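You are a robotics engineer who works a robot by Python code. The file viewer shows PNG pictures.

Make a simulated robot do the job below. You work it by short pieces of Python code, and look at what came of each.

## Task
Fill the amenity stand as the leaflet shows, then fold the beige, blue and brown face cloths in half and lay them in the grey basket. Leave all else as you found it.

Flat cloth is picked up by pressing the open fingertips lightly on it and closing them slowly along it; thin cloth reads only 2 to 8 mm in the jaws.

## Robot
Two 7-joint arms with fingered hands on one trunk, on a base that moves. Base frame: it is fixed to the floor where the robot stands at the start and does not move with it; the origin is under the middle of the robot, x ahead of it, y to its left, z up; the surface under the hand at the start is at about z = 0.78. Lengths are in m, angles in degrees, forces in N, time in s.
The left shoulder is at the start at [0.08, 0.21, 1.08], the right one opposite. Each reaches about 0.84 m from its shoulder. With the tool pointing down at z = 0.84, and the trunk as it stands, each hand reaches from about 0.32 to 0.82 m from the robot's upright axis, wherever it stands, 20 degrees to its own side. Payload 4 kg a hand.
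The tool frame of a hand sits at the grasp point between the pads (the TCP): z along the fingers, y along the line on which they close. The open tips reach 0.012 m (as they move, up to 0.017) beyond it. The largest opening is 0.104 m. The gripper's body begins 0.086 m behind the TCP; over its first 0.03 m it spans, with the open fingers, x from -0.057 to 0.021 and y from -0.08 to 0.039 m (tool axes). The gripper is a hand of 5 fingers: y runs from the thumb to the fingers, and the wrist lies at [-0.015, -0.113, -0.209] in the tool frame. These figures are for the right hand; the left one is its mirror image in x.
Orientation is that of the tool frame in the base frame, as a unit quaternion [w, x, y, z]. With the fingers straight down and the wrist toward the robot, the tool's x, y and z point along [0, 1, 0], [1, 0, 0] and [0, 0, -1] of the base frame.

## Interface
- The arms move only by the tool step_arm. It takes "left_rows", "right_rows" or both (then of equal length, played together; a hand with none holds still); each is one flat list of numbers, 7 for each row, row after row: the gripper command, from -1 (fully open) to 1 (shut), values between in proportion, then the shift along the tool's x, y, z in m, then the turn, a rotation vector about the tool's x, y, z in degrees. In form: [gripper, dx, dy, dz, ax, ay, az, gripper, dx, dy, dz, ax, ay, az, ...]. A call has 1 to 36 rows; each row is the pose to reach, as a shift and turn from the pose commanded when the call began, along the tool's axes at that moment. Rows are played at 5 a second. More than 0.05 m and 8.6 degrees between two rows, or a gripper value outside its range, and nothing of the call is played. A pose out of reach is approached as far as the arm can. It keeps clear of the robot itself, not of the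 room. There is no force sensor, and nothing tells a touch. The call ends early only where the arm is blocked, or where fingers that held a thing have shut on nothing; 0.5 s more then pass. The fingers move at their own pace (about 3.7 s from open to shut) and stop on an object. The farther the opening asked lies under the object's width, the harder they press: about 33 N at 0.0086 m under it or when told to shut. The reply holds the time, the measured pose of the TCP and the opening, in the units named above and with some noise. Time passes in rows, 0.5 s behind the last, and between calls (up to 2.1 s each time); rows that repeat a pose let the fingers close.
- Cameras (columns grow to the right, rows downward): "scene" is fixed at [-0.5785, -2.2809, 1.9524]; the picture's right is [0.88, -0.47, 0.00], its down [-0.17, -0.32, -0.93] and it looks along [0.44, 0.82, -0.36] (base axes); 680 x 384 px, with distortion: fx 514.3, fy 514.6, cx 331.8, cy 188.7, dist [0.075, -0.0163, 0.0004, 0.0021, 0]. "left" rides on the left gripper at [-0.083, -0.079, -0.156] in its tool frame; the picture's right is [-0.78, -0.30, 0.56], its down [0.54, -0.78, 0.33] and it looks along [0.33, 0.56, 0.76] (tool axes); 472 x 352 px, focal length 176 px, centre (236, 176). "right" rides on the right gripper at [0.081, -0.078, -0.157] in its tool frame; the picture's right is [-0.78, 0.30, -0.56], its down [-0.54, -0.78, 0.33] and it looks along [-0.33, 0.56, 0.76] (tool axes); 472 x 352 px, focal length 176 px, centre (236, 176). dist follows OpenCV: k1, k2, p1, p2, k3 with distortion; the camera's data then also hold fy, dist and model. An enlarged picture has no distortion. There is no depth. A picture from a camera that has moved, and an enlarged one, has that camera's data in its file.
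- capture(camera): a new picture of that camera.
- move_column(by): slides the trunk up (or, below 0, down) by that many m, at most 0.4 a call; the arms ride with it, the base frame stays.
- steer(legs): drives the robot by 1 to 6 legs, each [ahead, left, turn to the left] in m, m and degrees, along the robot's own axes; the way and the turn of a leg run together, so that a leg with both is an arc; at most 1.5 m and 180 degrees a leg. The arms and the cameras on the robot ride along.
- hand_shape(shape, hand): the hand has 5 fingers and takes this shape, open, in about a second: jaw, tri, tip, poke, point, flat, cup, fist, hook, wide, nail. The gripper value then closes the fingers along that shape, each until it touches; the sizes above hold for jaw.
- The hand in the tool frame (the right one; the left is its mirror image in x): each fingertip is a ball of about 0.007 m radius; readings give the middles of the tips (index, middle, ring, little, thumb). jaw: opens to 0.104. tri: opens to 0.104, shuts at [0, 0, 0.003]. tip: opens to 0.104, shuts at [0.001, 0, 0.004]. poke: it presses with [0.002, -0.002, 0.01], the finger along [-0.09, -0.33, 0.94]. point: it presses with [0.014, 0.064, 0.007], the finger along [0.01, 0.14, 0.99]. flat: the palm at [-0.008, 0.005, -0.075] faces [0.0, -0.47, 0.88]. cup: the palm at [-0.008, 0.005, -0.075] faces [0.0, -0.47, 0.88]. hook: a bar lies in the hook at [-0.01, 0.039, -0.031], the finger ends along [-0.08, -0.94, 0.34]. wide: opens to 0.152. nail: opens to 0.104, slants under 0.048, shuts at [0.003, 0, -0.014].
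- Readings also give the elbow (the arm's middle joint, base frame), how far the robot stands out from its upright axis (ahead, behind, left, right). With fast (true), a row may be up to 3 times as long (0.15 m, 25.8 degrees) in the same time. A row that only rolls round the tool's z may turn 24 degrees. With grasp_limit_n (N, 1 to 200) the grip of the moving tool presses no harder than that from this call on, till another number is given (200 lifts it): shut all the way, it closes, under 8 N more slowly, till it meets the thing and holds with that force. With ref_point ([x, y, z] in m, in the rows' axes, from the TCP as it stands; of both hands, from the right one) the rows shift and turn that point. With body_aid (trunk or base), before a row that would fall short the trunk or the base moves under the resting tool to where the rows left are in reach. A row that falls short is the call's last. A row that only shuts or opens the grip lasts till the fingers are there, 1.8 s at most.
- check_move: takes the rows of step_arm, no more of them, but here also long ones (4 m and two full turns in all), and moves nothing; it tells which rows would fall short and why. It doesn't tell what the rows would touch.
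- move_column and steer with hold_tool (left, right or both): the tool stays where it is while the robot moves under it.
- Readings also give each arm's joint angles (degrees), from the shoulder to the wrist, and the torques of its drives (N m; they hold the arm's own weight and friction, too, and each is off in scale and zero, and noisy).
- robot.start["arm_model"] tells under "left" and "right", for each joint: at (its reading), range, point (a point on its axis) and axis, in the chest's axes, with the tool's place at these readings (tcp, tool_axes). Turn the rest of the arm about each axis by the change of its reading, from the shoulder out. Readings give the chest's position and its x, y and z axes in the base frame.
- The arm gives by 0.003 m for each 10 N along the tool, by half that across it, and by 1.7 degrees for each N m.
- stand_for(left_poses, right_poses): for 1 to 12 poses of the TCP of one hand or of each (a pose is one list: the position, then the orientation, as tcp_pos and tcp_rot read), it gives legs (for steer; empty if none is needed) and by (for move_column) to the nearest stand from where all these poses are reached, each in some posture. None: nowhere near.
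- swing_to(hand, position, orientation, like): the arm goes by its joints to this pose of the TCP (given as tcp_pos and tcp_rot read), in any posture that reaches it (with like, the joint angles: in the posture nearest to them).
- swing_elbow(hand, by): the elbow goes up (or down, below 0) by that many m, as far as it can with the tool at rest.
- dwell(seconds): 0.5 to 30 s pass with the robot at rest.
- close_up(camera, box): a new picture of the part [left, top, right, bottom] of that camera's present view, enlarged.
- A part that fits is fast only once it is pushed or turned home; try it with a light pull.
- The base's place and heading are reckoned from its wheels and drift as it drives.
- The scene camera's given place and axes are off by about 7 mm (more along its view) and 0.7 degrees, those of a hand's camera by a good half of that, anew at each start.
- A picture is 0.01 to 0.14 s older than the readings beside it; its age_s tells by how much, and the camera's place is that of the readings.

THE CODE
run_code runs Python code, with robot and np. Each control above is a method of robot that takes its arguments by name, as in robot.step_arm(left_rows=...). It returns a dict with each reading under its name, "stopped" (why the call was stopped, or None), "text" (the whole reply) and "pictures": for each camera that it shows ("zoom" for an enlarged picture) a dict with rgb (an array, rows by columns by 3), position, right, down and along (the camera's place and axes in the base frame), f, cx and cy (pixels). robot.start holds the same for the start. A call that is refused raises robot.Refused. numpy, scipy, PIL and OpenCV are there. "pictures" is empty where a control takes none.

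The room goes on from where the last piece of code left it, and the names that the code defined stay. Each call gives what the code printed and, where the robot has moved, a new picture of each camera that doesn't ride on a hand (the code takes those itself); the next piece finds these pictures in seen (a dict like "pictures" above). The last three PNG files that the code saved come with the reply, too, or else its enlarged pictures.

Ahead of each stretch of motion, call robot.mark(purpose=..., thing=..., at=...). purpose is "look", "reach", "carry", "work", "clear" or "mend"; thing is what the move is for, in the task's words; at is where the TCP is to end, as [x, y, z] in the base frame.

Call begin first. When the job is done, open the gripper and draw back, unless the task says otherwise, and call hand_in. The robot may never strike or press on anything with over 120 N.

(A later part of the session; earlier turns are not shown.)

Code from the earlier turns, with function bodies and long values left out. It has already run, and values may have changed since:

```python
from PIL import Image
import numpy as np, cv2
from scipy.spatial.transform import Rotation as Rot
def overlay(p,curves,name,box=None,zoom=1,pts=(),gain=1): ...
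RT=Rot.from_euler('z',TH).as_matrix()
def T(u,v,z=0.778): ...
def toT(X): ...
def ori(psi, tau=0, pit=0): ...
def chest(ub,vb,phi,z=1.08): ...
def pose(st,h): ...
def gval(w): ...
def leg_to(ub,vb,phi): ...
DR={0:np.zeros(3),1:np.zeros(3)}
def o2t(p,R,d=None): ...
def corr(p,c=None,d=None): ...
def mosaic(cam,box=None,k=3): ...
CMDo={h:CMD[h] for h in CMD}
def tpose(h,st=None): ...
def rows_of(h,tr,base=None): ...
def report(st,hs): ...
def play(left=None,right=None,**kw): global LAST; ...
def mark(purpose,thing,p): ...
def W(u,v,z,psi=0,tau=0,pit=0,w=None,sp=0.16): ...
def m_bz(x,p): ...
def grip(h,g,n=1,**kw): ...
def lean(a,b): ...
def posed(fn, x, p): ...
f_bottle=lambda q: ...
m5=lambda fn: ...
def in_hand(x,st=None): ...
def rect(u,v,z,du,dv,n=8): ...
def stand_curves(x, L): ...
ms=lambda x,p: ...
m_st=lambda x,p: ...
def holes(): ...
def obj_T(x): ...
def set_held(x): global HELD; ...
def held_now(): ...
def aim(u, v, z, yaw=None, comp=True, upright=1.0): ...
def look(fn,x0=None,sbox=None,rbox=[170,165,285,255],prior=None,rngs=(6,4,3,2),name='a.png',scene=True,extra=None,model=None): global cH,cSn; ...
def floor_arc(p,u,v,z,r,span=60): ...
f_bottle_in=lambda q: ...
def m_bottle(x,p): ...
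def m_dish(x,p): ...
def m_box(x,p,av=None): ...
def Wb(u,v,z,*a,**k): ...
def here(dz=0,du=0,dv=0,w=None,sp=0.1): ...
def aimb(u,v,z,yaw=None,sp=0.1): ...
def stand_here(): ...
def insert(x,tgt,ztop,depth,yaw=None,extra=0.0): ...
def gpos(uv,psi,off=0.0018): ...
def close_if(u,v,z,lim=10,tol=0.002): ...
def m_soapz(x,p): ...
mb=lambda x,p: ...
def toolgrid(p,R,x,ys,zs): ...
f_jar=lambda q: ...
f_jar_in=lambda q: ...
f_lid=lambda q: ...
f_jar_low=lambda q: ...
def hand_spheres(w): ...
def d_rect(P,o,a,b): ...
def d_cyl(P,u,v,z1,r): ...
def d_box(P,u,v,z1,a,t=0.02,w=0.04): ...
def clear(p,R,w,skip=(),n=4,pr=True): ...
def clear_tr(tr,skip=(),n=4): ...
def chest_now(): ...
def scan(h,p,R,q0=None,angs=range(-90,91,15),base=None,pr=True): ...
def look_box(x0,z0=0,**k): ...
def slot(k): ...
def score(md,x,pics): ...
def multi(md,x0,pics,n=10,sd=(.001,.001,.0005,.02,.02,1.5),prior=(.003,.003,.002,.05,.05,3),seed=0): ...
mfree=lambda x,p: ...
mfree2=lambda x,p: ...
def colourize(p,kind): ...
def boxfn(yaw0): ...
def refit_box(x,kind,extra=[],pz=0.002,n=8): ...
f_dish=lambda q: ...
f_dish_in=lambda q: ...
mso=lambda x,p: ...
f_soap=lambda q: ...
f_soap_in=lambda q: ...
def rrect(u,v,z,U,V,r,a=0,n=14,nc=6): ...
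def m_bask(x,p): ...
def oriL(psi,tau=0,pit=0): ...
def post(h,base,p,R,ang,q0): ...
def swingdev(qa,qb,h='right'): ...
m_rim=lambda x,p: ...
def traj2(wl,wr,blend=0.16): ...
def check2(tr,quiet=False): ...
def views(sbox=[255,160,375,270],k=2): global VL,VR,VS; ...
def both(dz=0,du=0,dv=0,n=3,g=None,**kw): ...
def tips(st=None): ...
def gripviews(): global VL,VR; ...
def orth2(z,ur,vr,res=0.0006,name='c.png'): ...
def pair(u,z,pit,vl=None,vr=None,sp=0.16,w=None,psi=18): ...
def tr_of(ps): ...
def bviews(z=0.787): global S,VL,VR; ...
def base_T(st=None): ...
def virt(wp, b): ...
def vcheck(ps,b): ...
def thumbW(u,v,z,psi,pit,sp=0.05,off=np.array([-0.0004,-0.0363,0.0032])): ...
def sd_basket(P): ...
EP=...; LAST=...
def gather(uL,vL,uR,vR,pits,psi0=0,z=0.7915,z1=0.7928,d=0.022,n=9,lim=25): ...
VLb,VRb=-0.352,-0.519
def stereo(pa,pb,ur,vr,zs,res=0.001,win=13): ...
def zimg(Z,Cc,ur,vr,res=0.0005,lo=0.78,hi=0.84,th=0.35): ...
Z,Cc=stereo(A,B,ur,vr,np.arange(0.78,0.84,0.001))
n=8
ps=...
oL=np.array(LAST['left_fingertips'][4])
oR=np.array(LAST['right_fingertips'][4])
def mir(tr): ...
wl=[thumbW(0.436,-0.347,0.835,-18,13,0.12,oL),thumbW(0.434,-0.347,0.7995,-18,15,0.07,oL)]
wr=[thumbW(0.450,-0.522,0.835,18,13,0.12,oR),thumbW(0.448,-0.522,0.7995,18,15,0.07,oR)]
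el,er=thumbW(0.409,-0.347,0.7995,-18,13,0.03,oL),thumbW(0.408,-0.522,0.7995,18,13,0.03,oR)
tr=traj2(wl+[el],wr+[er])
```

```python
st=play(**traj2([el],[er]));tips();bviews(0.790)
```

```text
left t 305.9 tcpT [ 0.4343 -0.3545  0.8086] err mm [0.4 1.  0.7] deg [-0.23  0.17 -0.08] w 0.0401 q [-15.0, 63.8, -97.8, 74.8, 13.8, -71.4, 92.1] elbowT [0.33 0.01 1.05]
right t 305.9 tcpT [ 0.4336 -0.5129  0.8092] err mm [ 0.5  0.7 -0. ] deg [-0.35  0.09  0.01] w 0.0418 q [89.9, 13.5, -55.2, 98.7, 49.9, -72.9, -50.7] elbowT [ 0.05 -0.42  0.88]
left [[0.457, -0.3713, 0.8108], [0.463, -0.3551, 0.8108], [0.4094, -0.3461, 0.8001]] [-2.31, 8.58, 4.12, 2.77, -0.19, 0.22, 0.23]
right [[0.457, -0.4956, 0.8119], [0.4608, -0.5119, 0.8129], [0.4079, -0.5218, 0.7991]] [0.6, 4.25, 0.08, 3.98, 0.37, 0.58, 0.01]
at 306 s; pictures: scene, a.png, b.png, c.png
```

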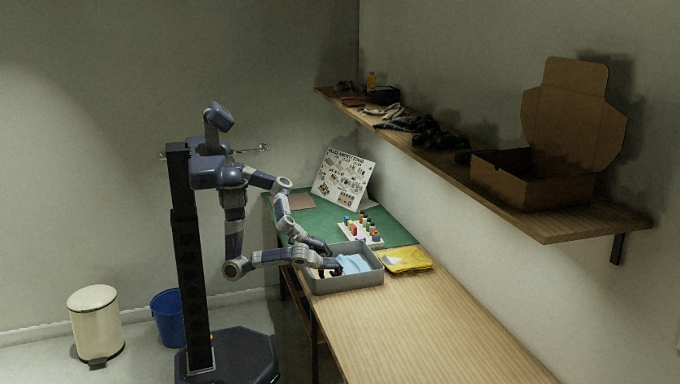

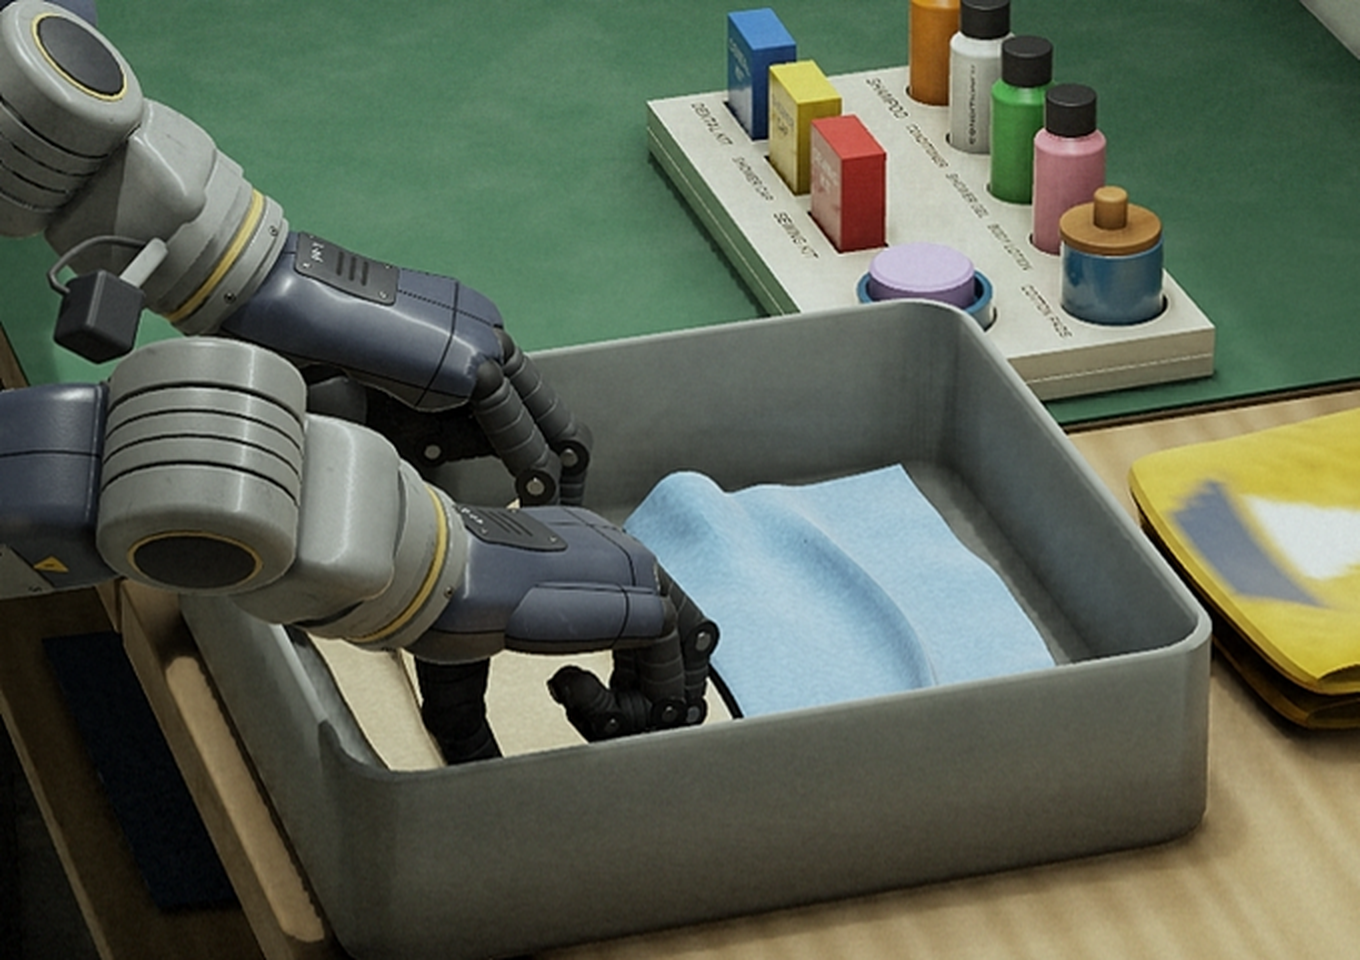

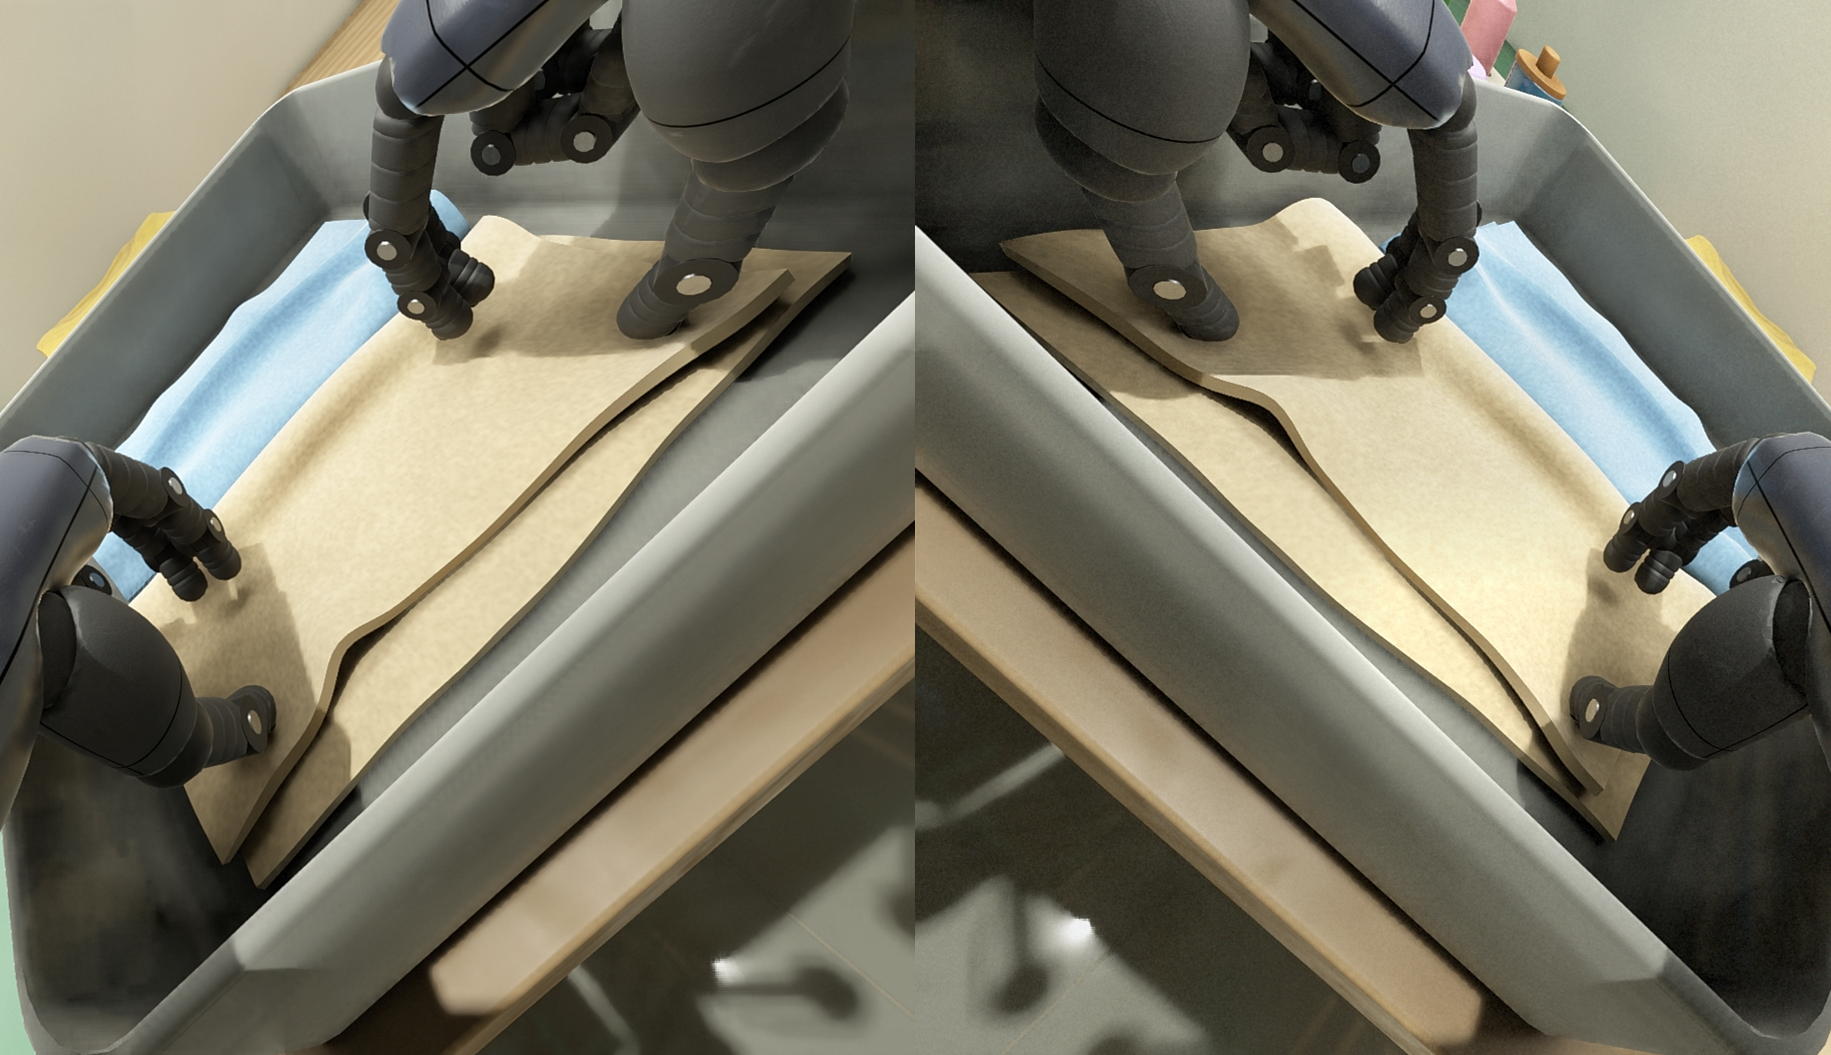

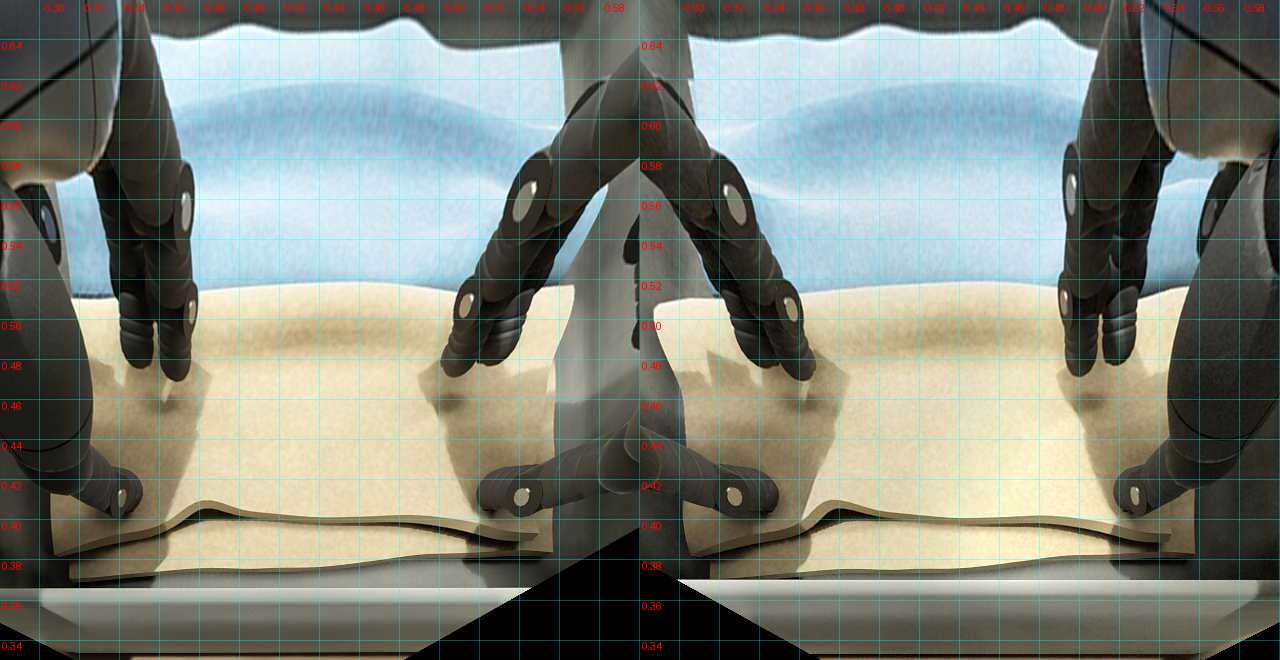

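```python
mark('clear','beige face cloth',T(0.535,-0.515,0.875))
st=play(**traj2([W(0.44,-0.355,0.835,-18,0,11,sp=0.1),W(0.535,-0.352,0.875,-18,0,0,sp=0.14)],[W(0.44,-0.514,0.835,18,0,11,sp=0.1),W(0.535,-0.517,0.875,18,0,0,sp=0.14)]))
bviews(0.792)
A=corr(mosaic('left',box=[170,50,440,330],k=5));B=corr(mosaic('right',box=[30,50,300,330],k=5))
ur,vr=(0.42,0.66),(-0.58,-0.29)
def prof(us,vs=(-0.33,-0.37,-0.40,-0.43,-0.46,-0.49,-0.53)):
    for u in us:
        r=int((ur[1]-u)/0.0005);print('%.3f'%u,' '.join([('%.3f'%np.median(Z[r-3:r+4,c-10:c+10]) if Cc[r,c]>0.35 else '  -  ') for c in [int((vr[1]-v)/0.0005) for v in vs]]))
Z,Cc=stereo(A,B,ur,vr,np.arange(0.778,0.83,0.001));prof(np.arange(0.64,0.43,-0.01))
```

```text
left t 308.4 tcpT [ 0.5353 -0.3515  0.8754] err mm [0.3 0.5 0.4] deg [-0.06  0.1   0.11] w 0.04 q [-16.4, 75.5, -84.7, 53.9, 43.1, -64.6, 60.7] elbowT [ 0.35 -0.01  1.1 ]
right t 308.4 tcpT [ 0.5355 -0.5173  0.8739] err mm [ 0.5 -0.3 -1.1] deg [ 0.14  0.33 -0.28] w 0.0421 q [59.2, 46.6, -50.7, 81.4, 50.9, -76.2, -21.9] elbowT [ 0.16 -0.55  0.96]
0.640 0.796 0.780 0.792 0.793 0.780 0.784 0.795
0.630   -   0.791 0.796 0.803 0.789 0.788 0.799
0.620   -   0.802 0.804 0.807 0.807 0.790 0.802
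0.610 0.810 0.787 0.788 0.817 0.816 0.788   -  
0.600 0.785 0.788 0.788 0.827 0.827 0.787 0.785
0.590 0.790 0.792 0.795 0.800 0.796 0.790 0.787
0.580 0.794 0.802 0.802 0.797 0.797 0.794 0.792
0.570 0.796 0.797 0.788 0.788 0.787 0.788 0.797
0.560 0.795 0.789 0.788 0.788 0.787 0.787 0.790
0.550 0.805 0.791 0.790 0.790 0.788 0.787 0.792
0.540   -   0.794 0.791 0.791 0.788 0.787 0.795
0.530   -   0.792 0.791 0.790 0.789 0.789 0.797
0.520 0.784 0.788 0.788 0.789 0.789 0.788 0.783
0.510 0.789 0.784 0.791 0.789 0.798 0.786 0.781
0.500 0.793 0.793 0.796 0.794 0.796 0.795 0.785
0.490 0.801 0.800 0.801 0.802 0.801 0.799 0.793
0.480 0.800 0.798 0.796 0.796 0.795 0.794 0.789
0.470 0.795 0.789 0.789 0.788 0.788 0.789 0.785
0.460   -   0.788 0.788 0.788 0.787 0.786 0.795
0.450   -   0.787 0.788 0.787 0.787 0.787   -  
0.440   -   0.781 0.787 0.787 0.787   -     -
at 308 s; pictures: scene, a.png, b.png, c.png
```

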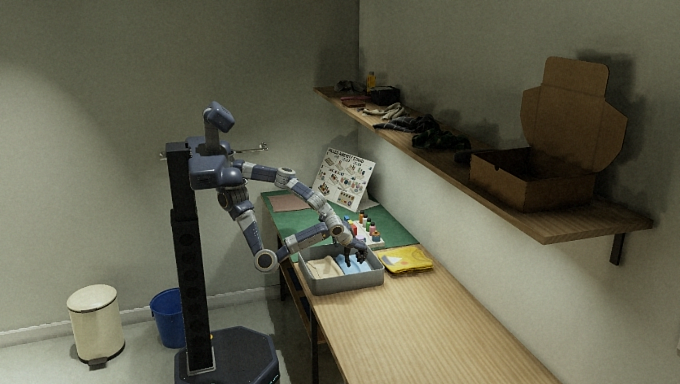

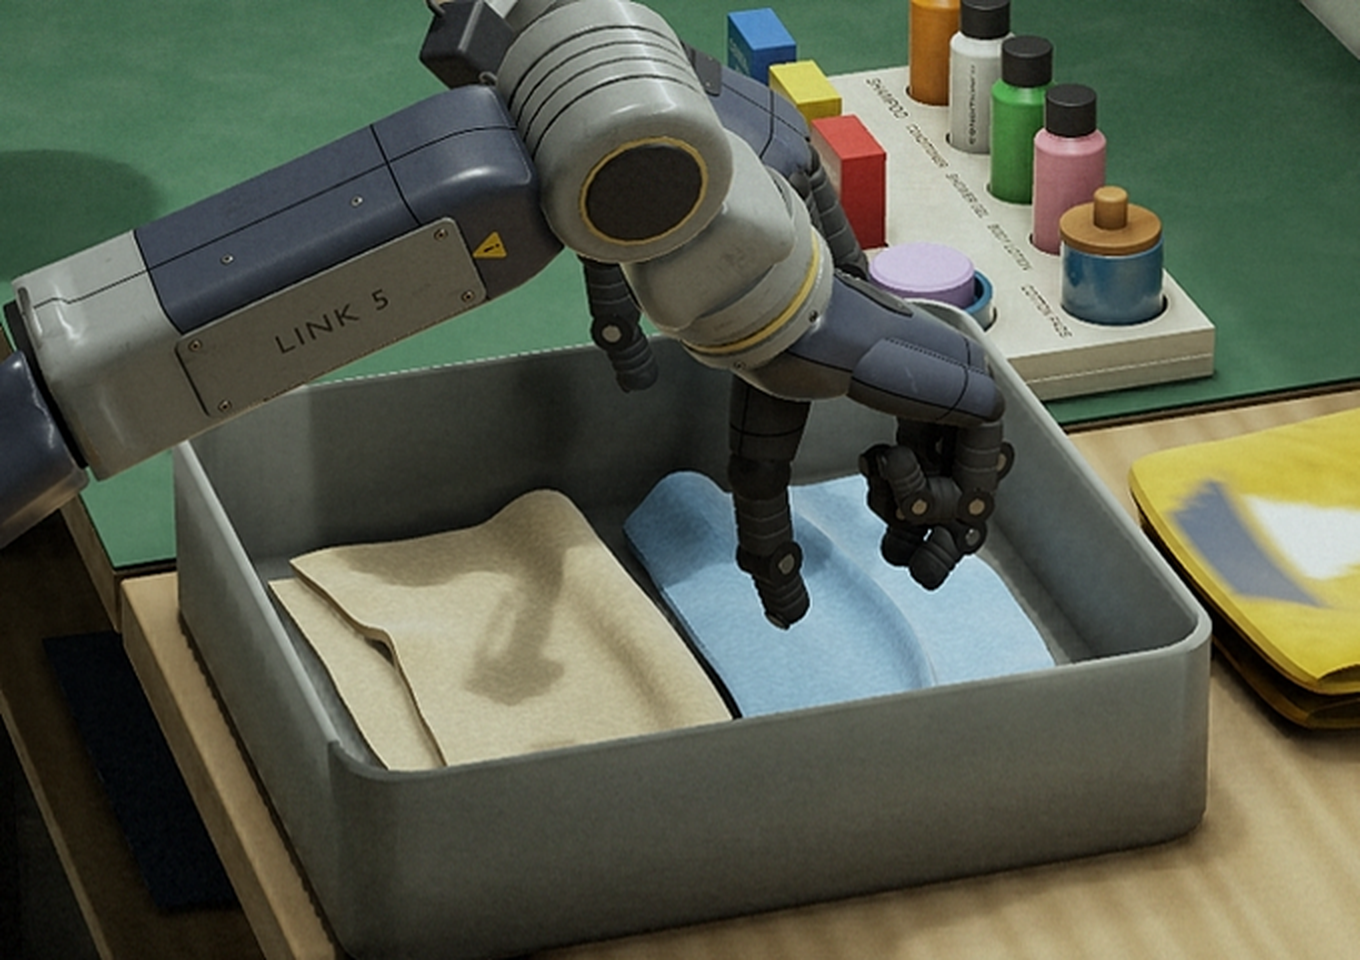

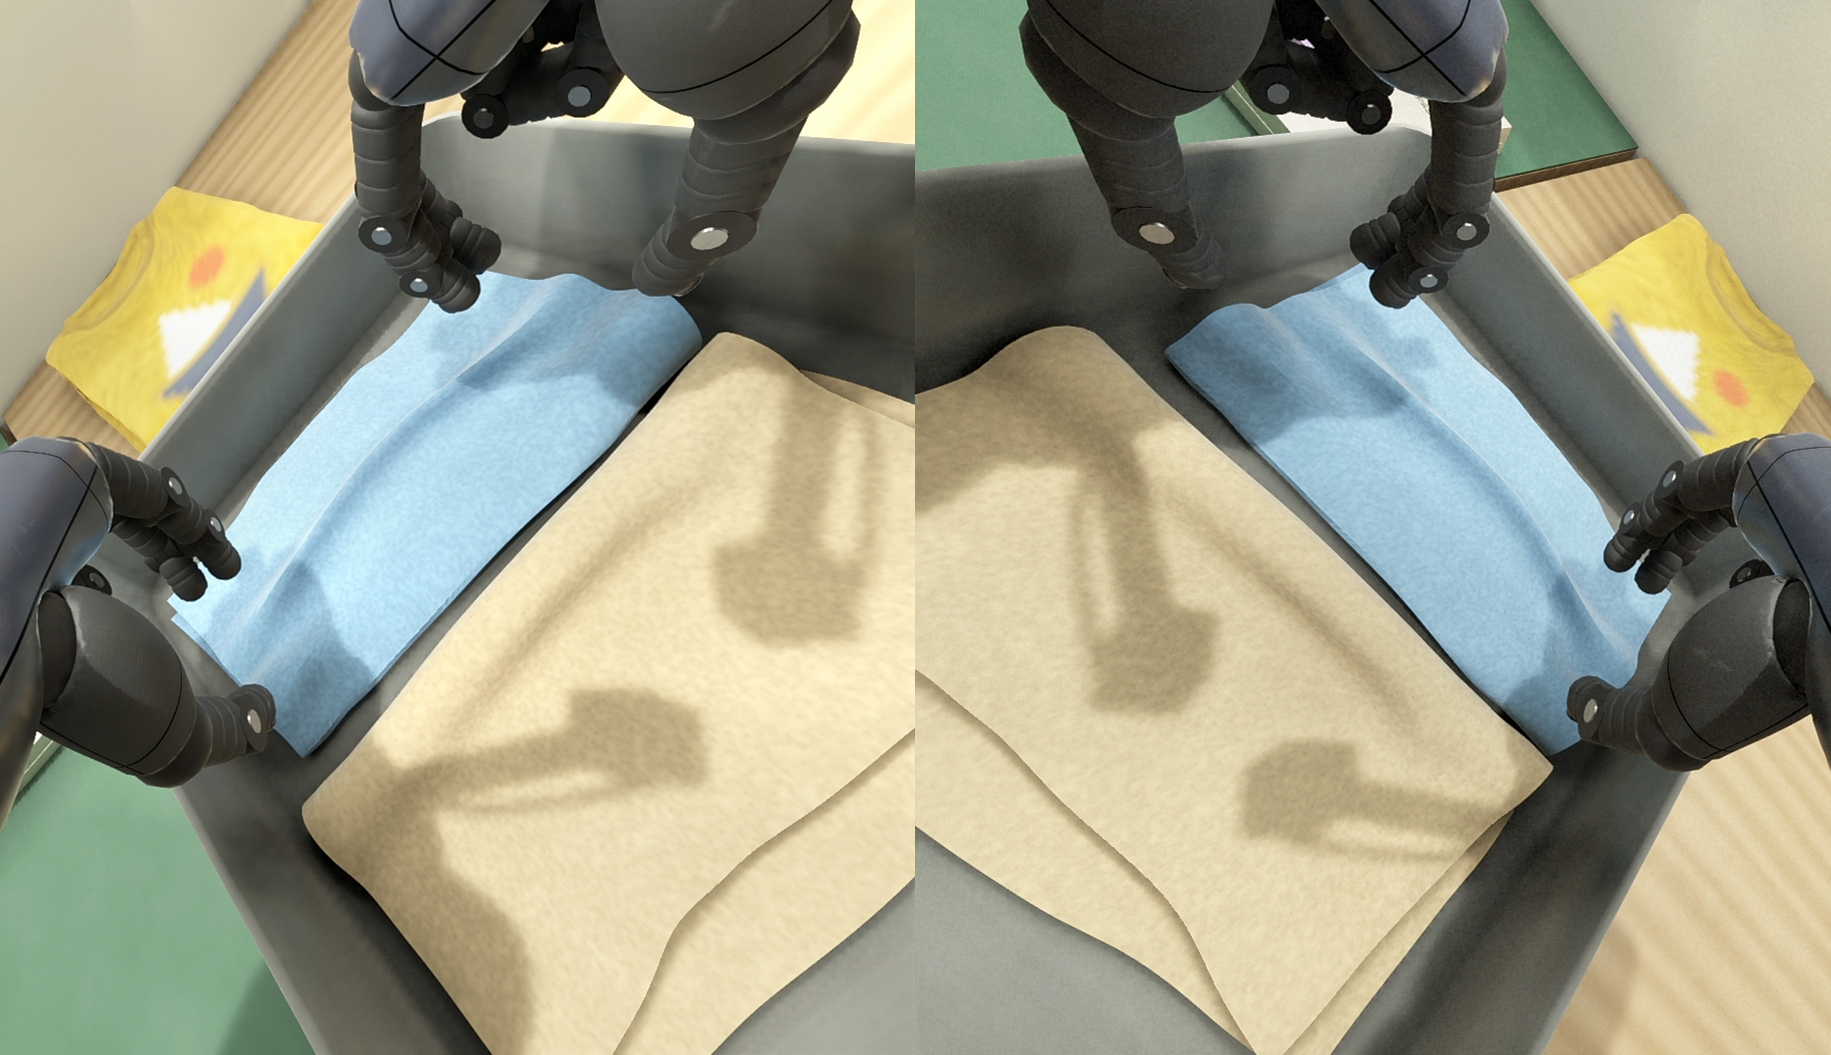

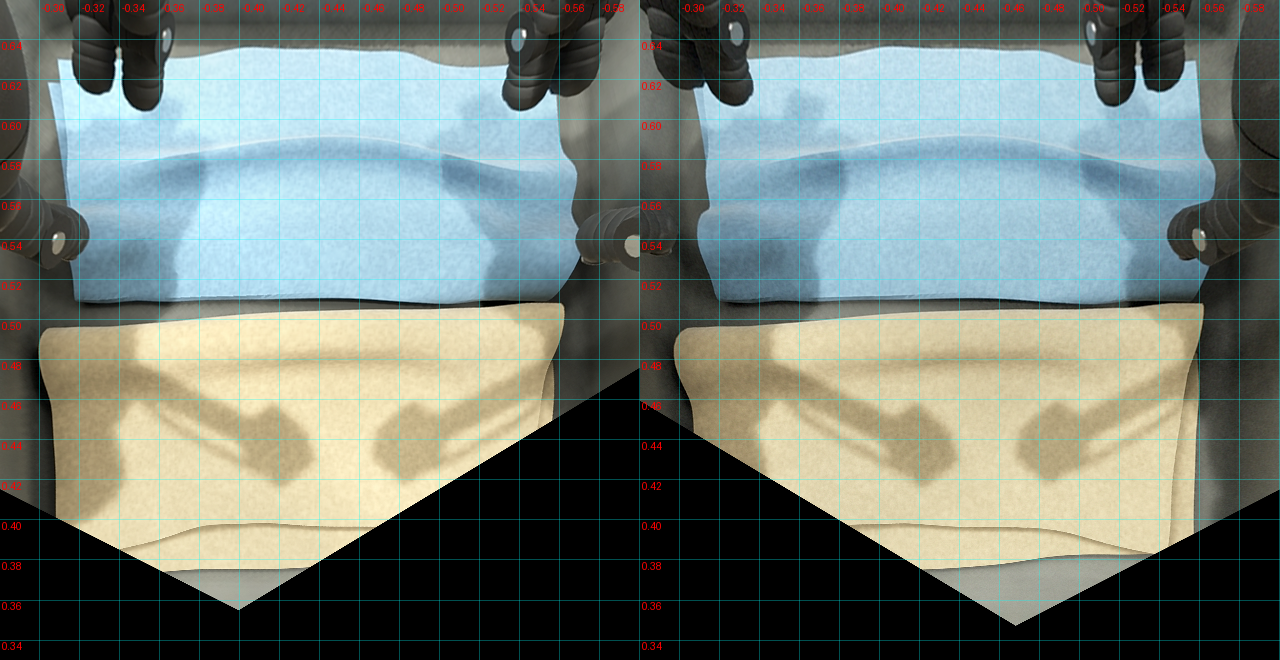

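```python
def pairc(uc,vc,z,psi0,pit=0,w=None,sp=0.16,half=0.0835):
    n=np.array([-np.sin(np.radians(psi0)),np.cos(np.radians(psi0))])
    return W(uc+half*n[0],vc+half*n[1],z,psi0-18,0,pit,w=w,sp=sp),W(uc-half*n[0],vc-half*n[1],z,psi0+18,0,pit,w=w,sp=sp)
for b in[(0.045,0.06,45),(0.05,0.06,52)]:
    print('BASE',b,'bucket',np.hypot(b[0]+0.26,b[1]-0.42).round(3));bb=chest(*b,1.18)
    for nm,pr_ in[('down',pairc(0.469,0.467,0.793,90)),('up',pairc(0.45,0.42,0.99,85,4))]:
        for i,h in enumerate(('left','right')):
            print(nm,h);scan(h,pr_[i][0],pr_[i][1],angs=[30,50,70] if h=='left' else [-30,-50,-70],base=bb)
    cur=pairc(0.535,-0.4345,0.92,0)
    ps=[pairc(0.46,0.40,0.93,80),pairc(0.469,0.445,0.90,90),pairc(0.469,0.445,0.793,90),pairc(0.469,0.467,0.793,90),pairc(0.45,0.42,0.99,85,4)]
    print(vcheck(ps,b));print([toT(virt(w,b)[0]).round(3) for w in ps[1]])
```

```text
BASE (0.045, 0.06, 45) bucket 0.472
down left
30 [  4.  35. -53.  80.  -8. -91.  72.] elbow [0.05 0.39 0.93] miss 0.000 0.000
50 [ 12.  46. -75.  80.   8. -91.  85.] elbow [0.05 0.45 0.97] miss 0.000 0.000
70 [ 14.  59. -91.  80.  23. -87.  97.] elbow [0.07 0.49 1.03] miss 0.000 0.000
down right
-30 [  7.  57. -34.  34.  59. -65. -59.] elbow [0.45 0.11 1.  ] miss 0.000 0.000
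-50 [ 12.  61. -56.  34.  77. -59. -57.] elbow [0.47 0.09 1.03] miss 0.000 0.000
-70 [ 14.  66. -76.  34.  96. -53. -56.] elbow [0.49 0.09 1.06] miss 0.000 0.000
up left
30 [  12.   76.  -76.  100.   35. -113.   92.] elbow [0.1  0.52 1.1 ] miss 0.000 0.168
50 [  12.   76.  -76.  100.   35. -113.   92.] elbow [0.1  0.52 1.1 ] miss 0.000 0.086
70 [  12.   76.  -76.  100.   35. -113.   92.] elbow [0.1  0.52 1.1 ] miss 0.000 0.002
up right
-30 [ 20.  61. -35.  72.  60. -88. -32.] elbow [0.48 0.06 1.02] miss 0.000 0.000
-50 [ 29.  69. -55.  72.  75. -77. -27.] elbow [0.52 0.03 1.06] miss 0.000 0.000
-70 [ 34.  79. -73.  72.  91. -65. -26.] elbow [0.54 0.   1.12] miss 0.000 0.000
['every row is in reach']
[array([ 0.497, -0.129,  0.9  ]), array([ 0.615, -0.247,  0.9  ])]
BASE (0.05, 0.06, 52) bucket 0.475
down left
30 [ -7.  37. -49.  74.  -8. -88.  71.] elbow [0.04 0.38 0.94] miss 0.000 0.000
50 [  2.  48. -71.  74.   8. -88.  83.] elbow [0.05 0.44 0.98] miss 0.000 0.000
70 [  5.  60. -89.  74.  23. -85.  95.] elbow [0.06 0.48 1.03] miss 0.000 0.000
down right
-30 [ 19.  51. -38.  47.  57. -68. -54.] elbow [0.46 0.1  0.98] miss 0.000 0.000
-50 [ 26.  57. -60.  47.  74. -60. -51.] elbow [0.49 0.08 1.01] miss 0.000 0.000
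-70 [ 29.  64. -80.  47.  92. -52. -49.] elbow [0.52 0.08 1.05] miss 0.000 0.000
up left
30 [   2.   71.  -69.   95.   27. -113.   84.] elbow [0.08 0.49 1.08] miss 0.000 0.131
50 [   2.   71.  -69.   95.   27. -113.   84.] elbow [0.08 0.49 1.08] miss 0.000 0.051
70 [   4.   76.  -75.   95.   34. -110.   89.] elbow [0.08 0.5  1.11] miss 0.000 0.000
up right
-30 [ 31.  57. -36.  80.  60. -90. -29.] elbow [0.5  0.07 1.01] miss 0.000 0.000
-50 [ 40.  67. -57.  80.  75. -78. -24.] elbow [0.53 0.03 1.05] miss 0.000 0.000
-70 [ 46.  78. -74.  80.  90. -65. -22.] elbow [0.56 0.   1.11] miss 0.000 0.000
['every row is in reach']
[array([ 0.494, -0.187,  0.9  ]), array([ 0.596, -0.319,  0.9  ])]
at 308 s; pictures: scene
```

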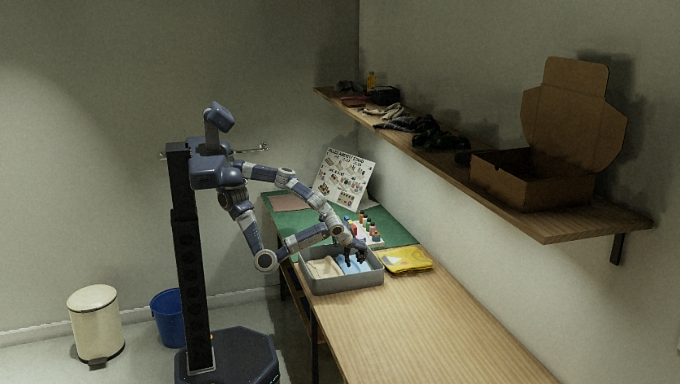

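```python
b=(0.065,-0.02,55);bb=chest(*b,1.18)
for nm,pr_ in[('down',pairc(0.469,0.467,0.793,90)),('up',pairc(0.45,0.42,0.95,85,8))]:
    for i,h in enumerate(('left','right')):
        print(nm,h);scan(h,pr_[i][0],pr_[i][1],angs=[50,70,85] if h=='left' else [-30,-50,-70],base=bb)
pre=pairc(0.462,0.425,0.915,90,2,w=0.06)
ps=[pre,pairc(0.469,0.445,0.793,90),pairc(0.469,0.467,0.793,90),pairc(0.45,0.42,0.95,85,8)]
print(vcheck(ps,b));vp=[virt(w,b) for w in pre];print([toT(w[0]).round(3) for w in vp])
leg=leg_to(*b);print(leg)
u0,v0,f0=base_T()
def sweep(leg,s):
    th=np.radians(leg[2])*s;k=1 if abs(th)<1e-4 else 2*np.sin(th/2)/th
    d=Rot.from_euler('z',np.radians(f0)+th/2).as_matrix()[:2,:2]@np.array(leg[:2])*s*k
    return (u0+d[0],v0+d[1],f0+leg[2]*s)
def ride(p,R,bn):
    Rz=Rot.from_euler('z',bn[2]-f0,degrees=True).as_matrix();return T(bn[0],bn[1],0)+Rz@(p-T(u0,v0,0)),Rz@R
for s in np.linspace(0,1,9):
    bn=sweep(leg,s);p,R=ride(vp[1][0],vp[1][1],bn);print(np.round(bn,3),toT(p).round(3),end=' ');clear(p,R,0.06,n=2)
```

```text
down left
50 [  5.  50. -67.  66.  10. -79.  73.] elbow [0.04 0.37 0.98] miss 0.000 0.000
70 [  8.  61. -86.  66.  25. -76.  84.] elbow [0.04 0.4  1.03] miss 0.000 0.000
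85 [  7.  69. -98.  66.  35. -72.  91.] elbow [0.05 0.42 1.08] miss 0.000 0.000
down right
-30 [  9.  60. -33.  27.  59. -61. -57.] elbow [0.46 0.1  1.02] miss 0.000 0.000
-50 [ 13.  63. -54.  27.  77. -56. -55.] elbow [0.49 0.09 1.04] miss 0.000 0.000
-70 [ 15.  68. -75.  27.  96. -51. -54.] elbow [0.51 0.09 1.06] miss 0.000 0.000
up left
50 [   7.   58.  -64.   92.   10. -101.   68.] elbow [0.04 0.39 1.01] miss 0.000 0.000
70 [ 12.  71. -80.  92.  26. -96.  82.] elbow [0.03 0.43 1.08] miss 0.000 0.000
85 [ 13.  82. -91.  92.  37. -91.  91.] elbow [0.03 0.45 1.14] miss 0.000 0.000
up right
-30 [ 26.  55. -37.  71.  57. -77. -31.] elbow [0.5  0.03 1.  ] miss 0.000 0.000
-50 [ 35.  64. -58.  71.  72. -67. -26.] elbow [ 0.54 -0.    1.04] miss 0.000 0.000
-70 [ 39.  75. -76.  71.  87. -55. -24.] elbow [ 0.56 -0.02  1.1 ] miss 0.000 0.000
['every row is in reach']
[array([ 0.528, -0.162,  0.915]), array([ 0.623, -0.299,  0.915])]
[0.137444835614408, 0.08461418140182637, 55.2]
[-0.016 -0.158 -0.21 ] [ 0.623 -0.299  0.915] [(50.1, 'basket', 'middle0'), (91.4, 'dish', 'index0')]
[ 0.    -0.147  6.69 ] [ 0.652 -0.21   0.915] [(62.9, 'basket', 'thumb0'), (65.7, 'red', 'index0')]
[ 0.015 -0.133 13.59 ] [ 0.67  -0.117  0.915] [(56.6, 'red', 'thumb0'), (57.8, 'yel', 'index0')]
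[ 0.029 -0.118 20.49 ] [ 0.677 -0.024  0.915] [(55.2, 'yel', 'thumb0'), (56.8, 'b1', 'middle0')]
[ 0.04  -0.101 27.39 ] [0.672 0.07  0.915] [(57.3, 'blue', 'thumb0'), (85.2, 'b1', 'thumb0')]
[ 0.05  -0.084 34.29 ] [0.656 0.163 0.915] [(117.4, 'blue', 'thumb0'), (120.7, 'mat', 'thumb0')]
[ 0.057 -0.065 41.19 ] [0.629 0.253 0.915] [(120.7, 'mat', 'thumb0'), (133.7, 'leaflet', 'middle0')]
[ 0.061 -0.045 48.09 ] [0.592 0.339 0.915] [(120.7, 'mat', 'thumb0'), (137.1, 'leaflet', 'little1')]
[ 0.064 -0.025 54.99 ] [0.544 0.42  0.915] [(120.7, 'mat', 'thumb0'), (148.7, 'leaflet', 'little1')]
at 308 s; pictures: scene
```

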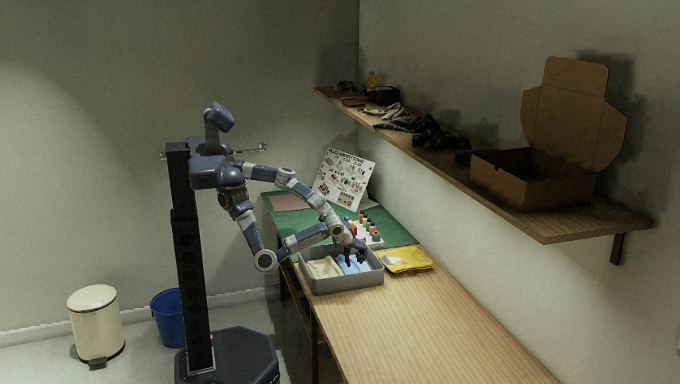

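```python
b=(0.065,0.0,56)
pre=pairc(0.462,0.425,0.92,90,2,w=0.06);vp=[virt(w,b) for w in pre]
c=toT((vp[0][0]+vp[1][0])/2);psi=90-(b[2]-base_T()[2]);print(c,psi)
mark('reach','brown face cloth',T(0.5455,0.425,0.92))
ps=[pairc(0.54,-0.415,0.912,3,1,w=0.048,sp=0.12),pairc((0.54+c[0])/2,(-0.415+c[1])/2,0.92,psi/2,2,w=0.06),pairc(c[0],c[1],0.92,psi,2,w=0.06)]
tr=tr_of(ps);print(len(tr['left']));clear_tr(tr['right'],n=2)
if check2(tr):
    st=play(**tr)
    u0,v0,f0=base_T()
    for h in('left','right'):
        E=o2t(np.array(st[h+'_elbow']),np.eye(3))[0];print(h,'elbow after the turn',toT(ride(E,np.eye(3),b)[0]).round(3))
    print(st['stands out'])
```

```text
[ 0.5579 -0.2518  0.92  ] 33.790299698399906
12
[(43.9, 'basket', 'thumb0', 0), (83.0, 'mat', 'thumb0', 0)]
['every row is in reach']
left t 311.5 tcpT [ 0.5116 -0.1814  0.9197] err mm [ 0.2  1.  -0.3] deg [0.04 0.25 0.19] w 0.0601 q [5.4, 76.5, -86.2, 85.1, 37.1, -95.1, 91.9] elbowT [0.35 0.1  1.11]
right t 311.5 tcpT [ 0.6048 -0.3209  0.9196] err mm [ 0.5  0.3 -0.4] deg [-0.    0.05  0.06] w 0.0587 q [31.1, 60.6, -49.8, 65.4, 66.9, -75.6, -35.3] elbowT [ 0.27 -0.51  1.02]
left elbow after the turn [0.056 0.447 1.108]
right elbow after the turn [0.521 0.041 1.021]
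[0.68, 0.27, 0.31, 0.43]
at 312 s; pictures: scene
```

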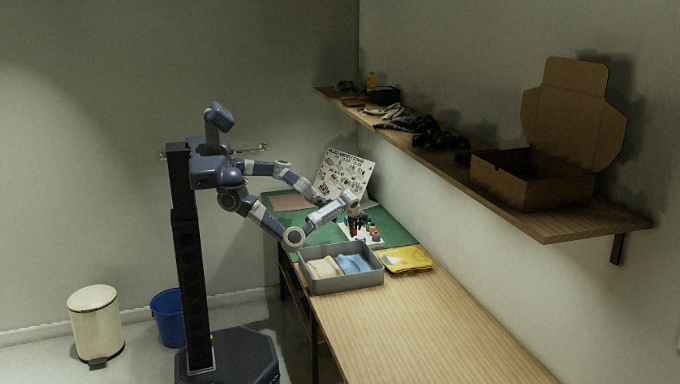

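```python
S0=corr(mosaic('scene',box=[295,235,385,295],k=6));overlay(S0,[],'a.png',zoom=2,gain=1.2)
def drive(b):
    global LAST,EP
    leg=leg_to(*b);st=robot.steer(legs=[leg]);LAST=st
    for h in('left','right'):CMDo[h]=pose(st,h)
    EP+=1;DR[EP]=DR[EP-1].copy();print(leg,st['stopped'],np.round(base_T(),3),st['time_s'] if 'time_s' in st else '')
    for h in('left','right'):print(h,toT(tpose(h)[0]).round(4),'elbow',toT(o2t(np.array(st[h+'_elbow']),np.eye(3))[0]).round(3))
    return st
st=drive(b)
VL=corr(mosaic('left',k=2));VR=corr(mosaic('right',k=2))
hh=min(VL['rgb'].shape[0],VR['rgb'].shape[0]);Image.fromarray(np.hstack([VL['rgb'][:hh],VR['rgb'][:hh]])).save('b.png')
orth2(0.785,(0.30,0.68),(0.28,0.68),res=0.0005)
```

```text
[0.14812122322356036, 0.10193575147731686, 56.2] None [ 0.061 -0.01  57.09 ] 314.6
left [0.3679 0.4263 0.9201] elbow [0.045 0.444 1.108]
right [0.5355 0.4284 0.9197] elbow [0.516 0.045 1.021]
at 315 s; pictures: scene, a.png, b.png, c.png
```

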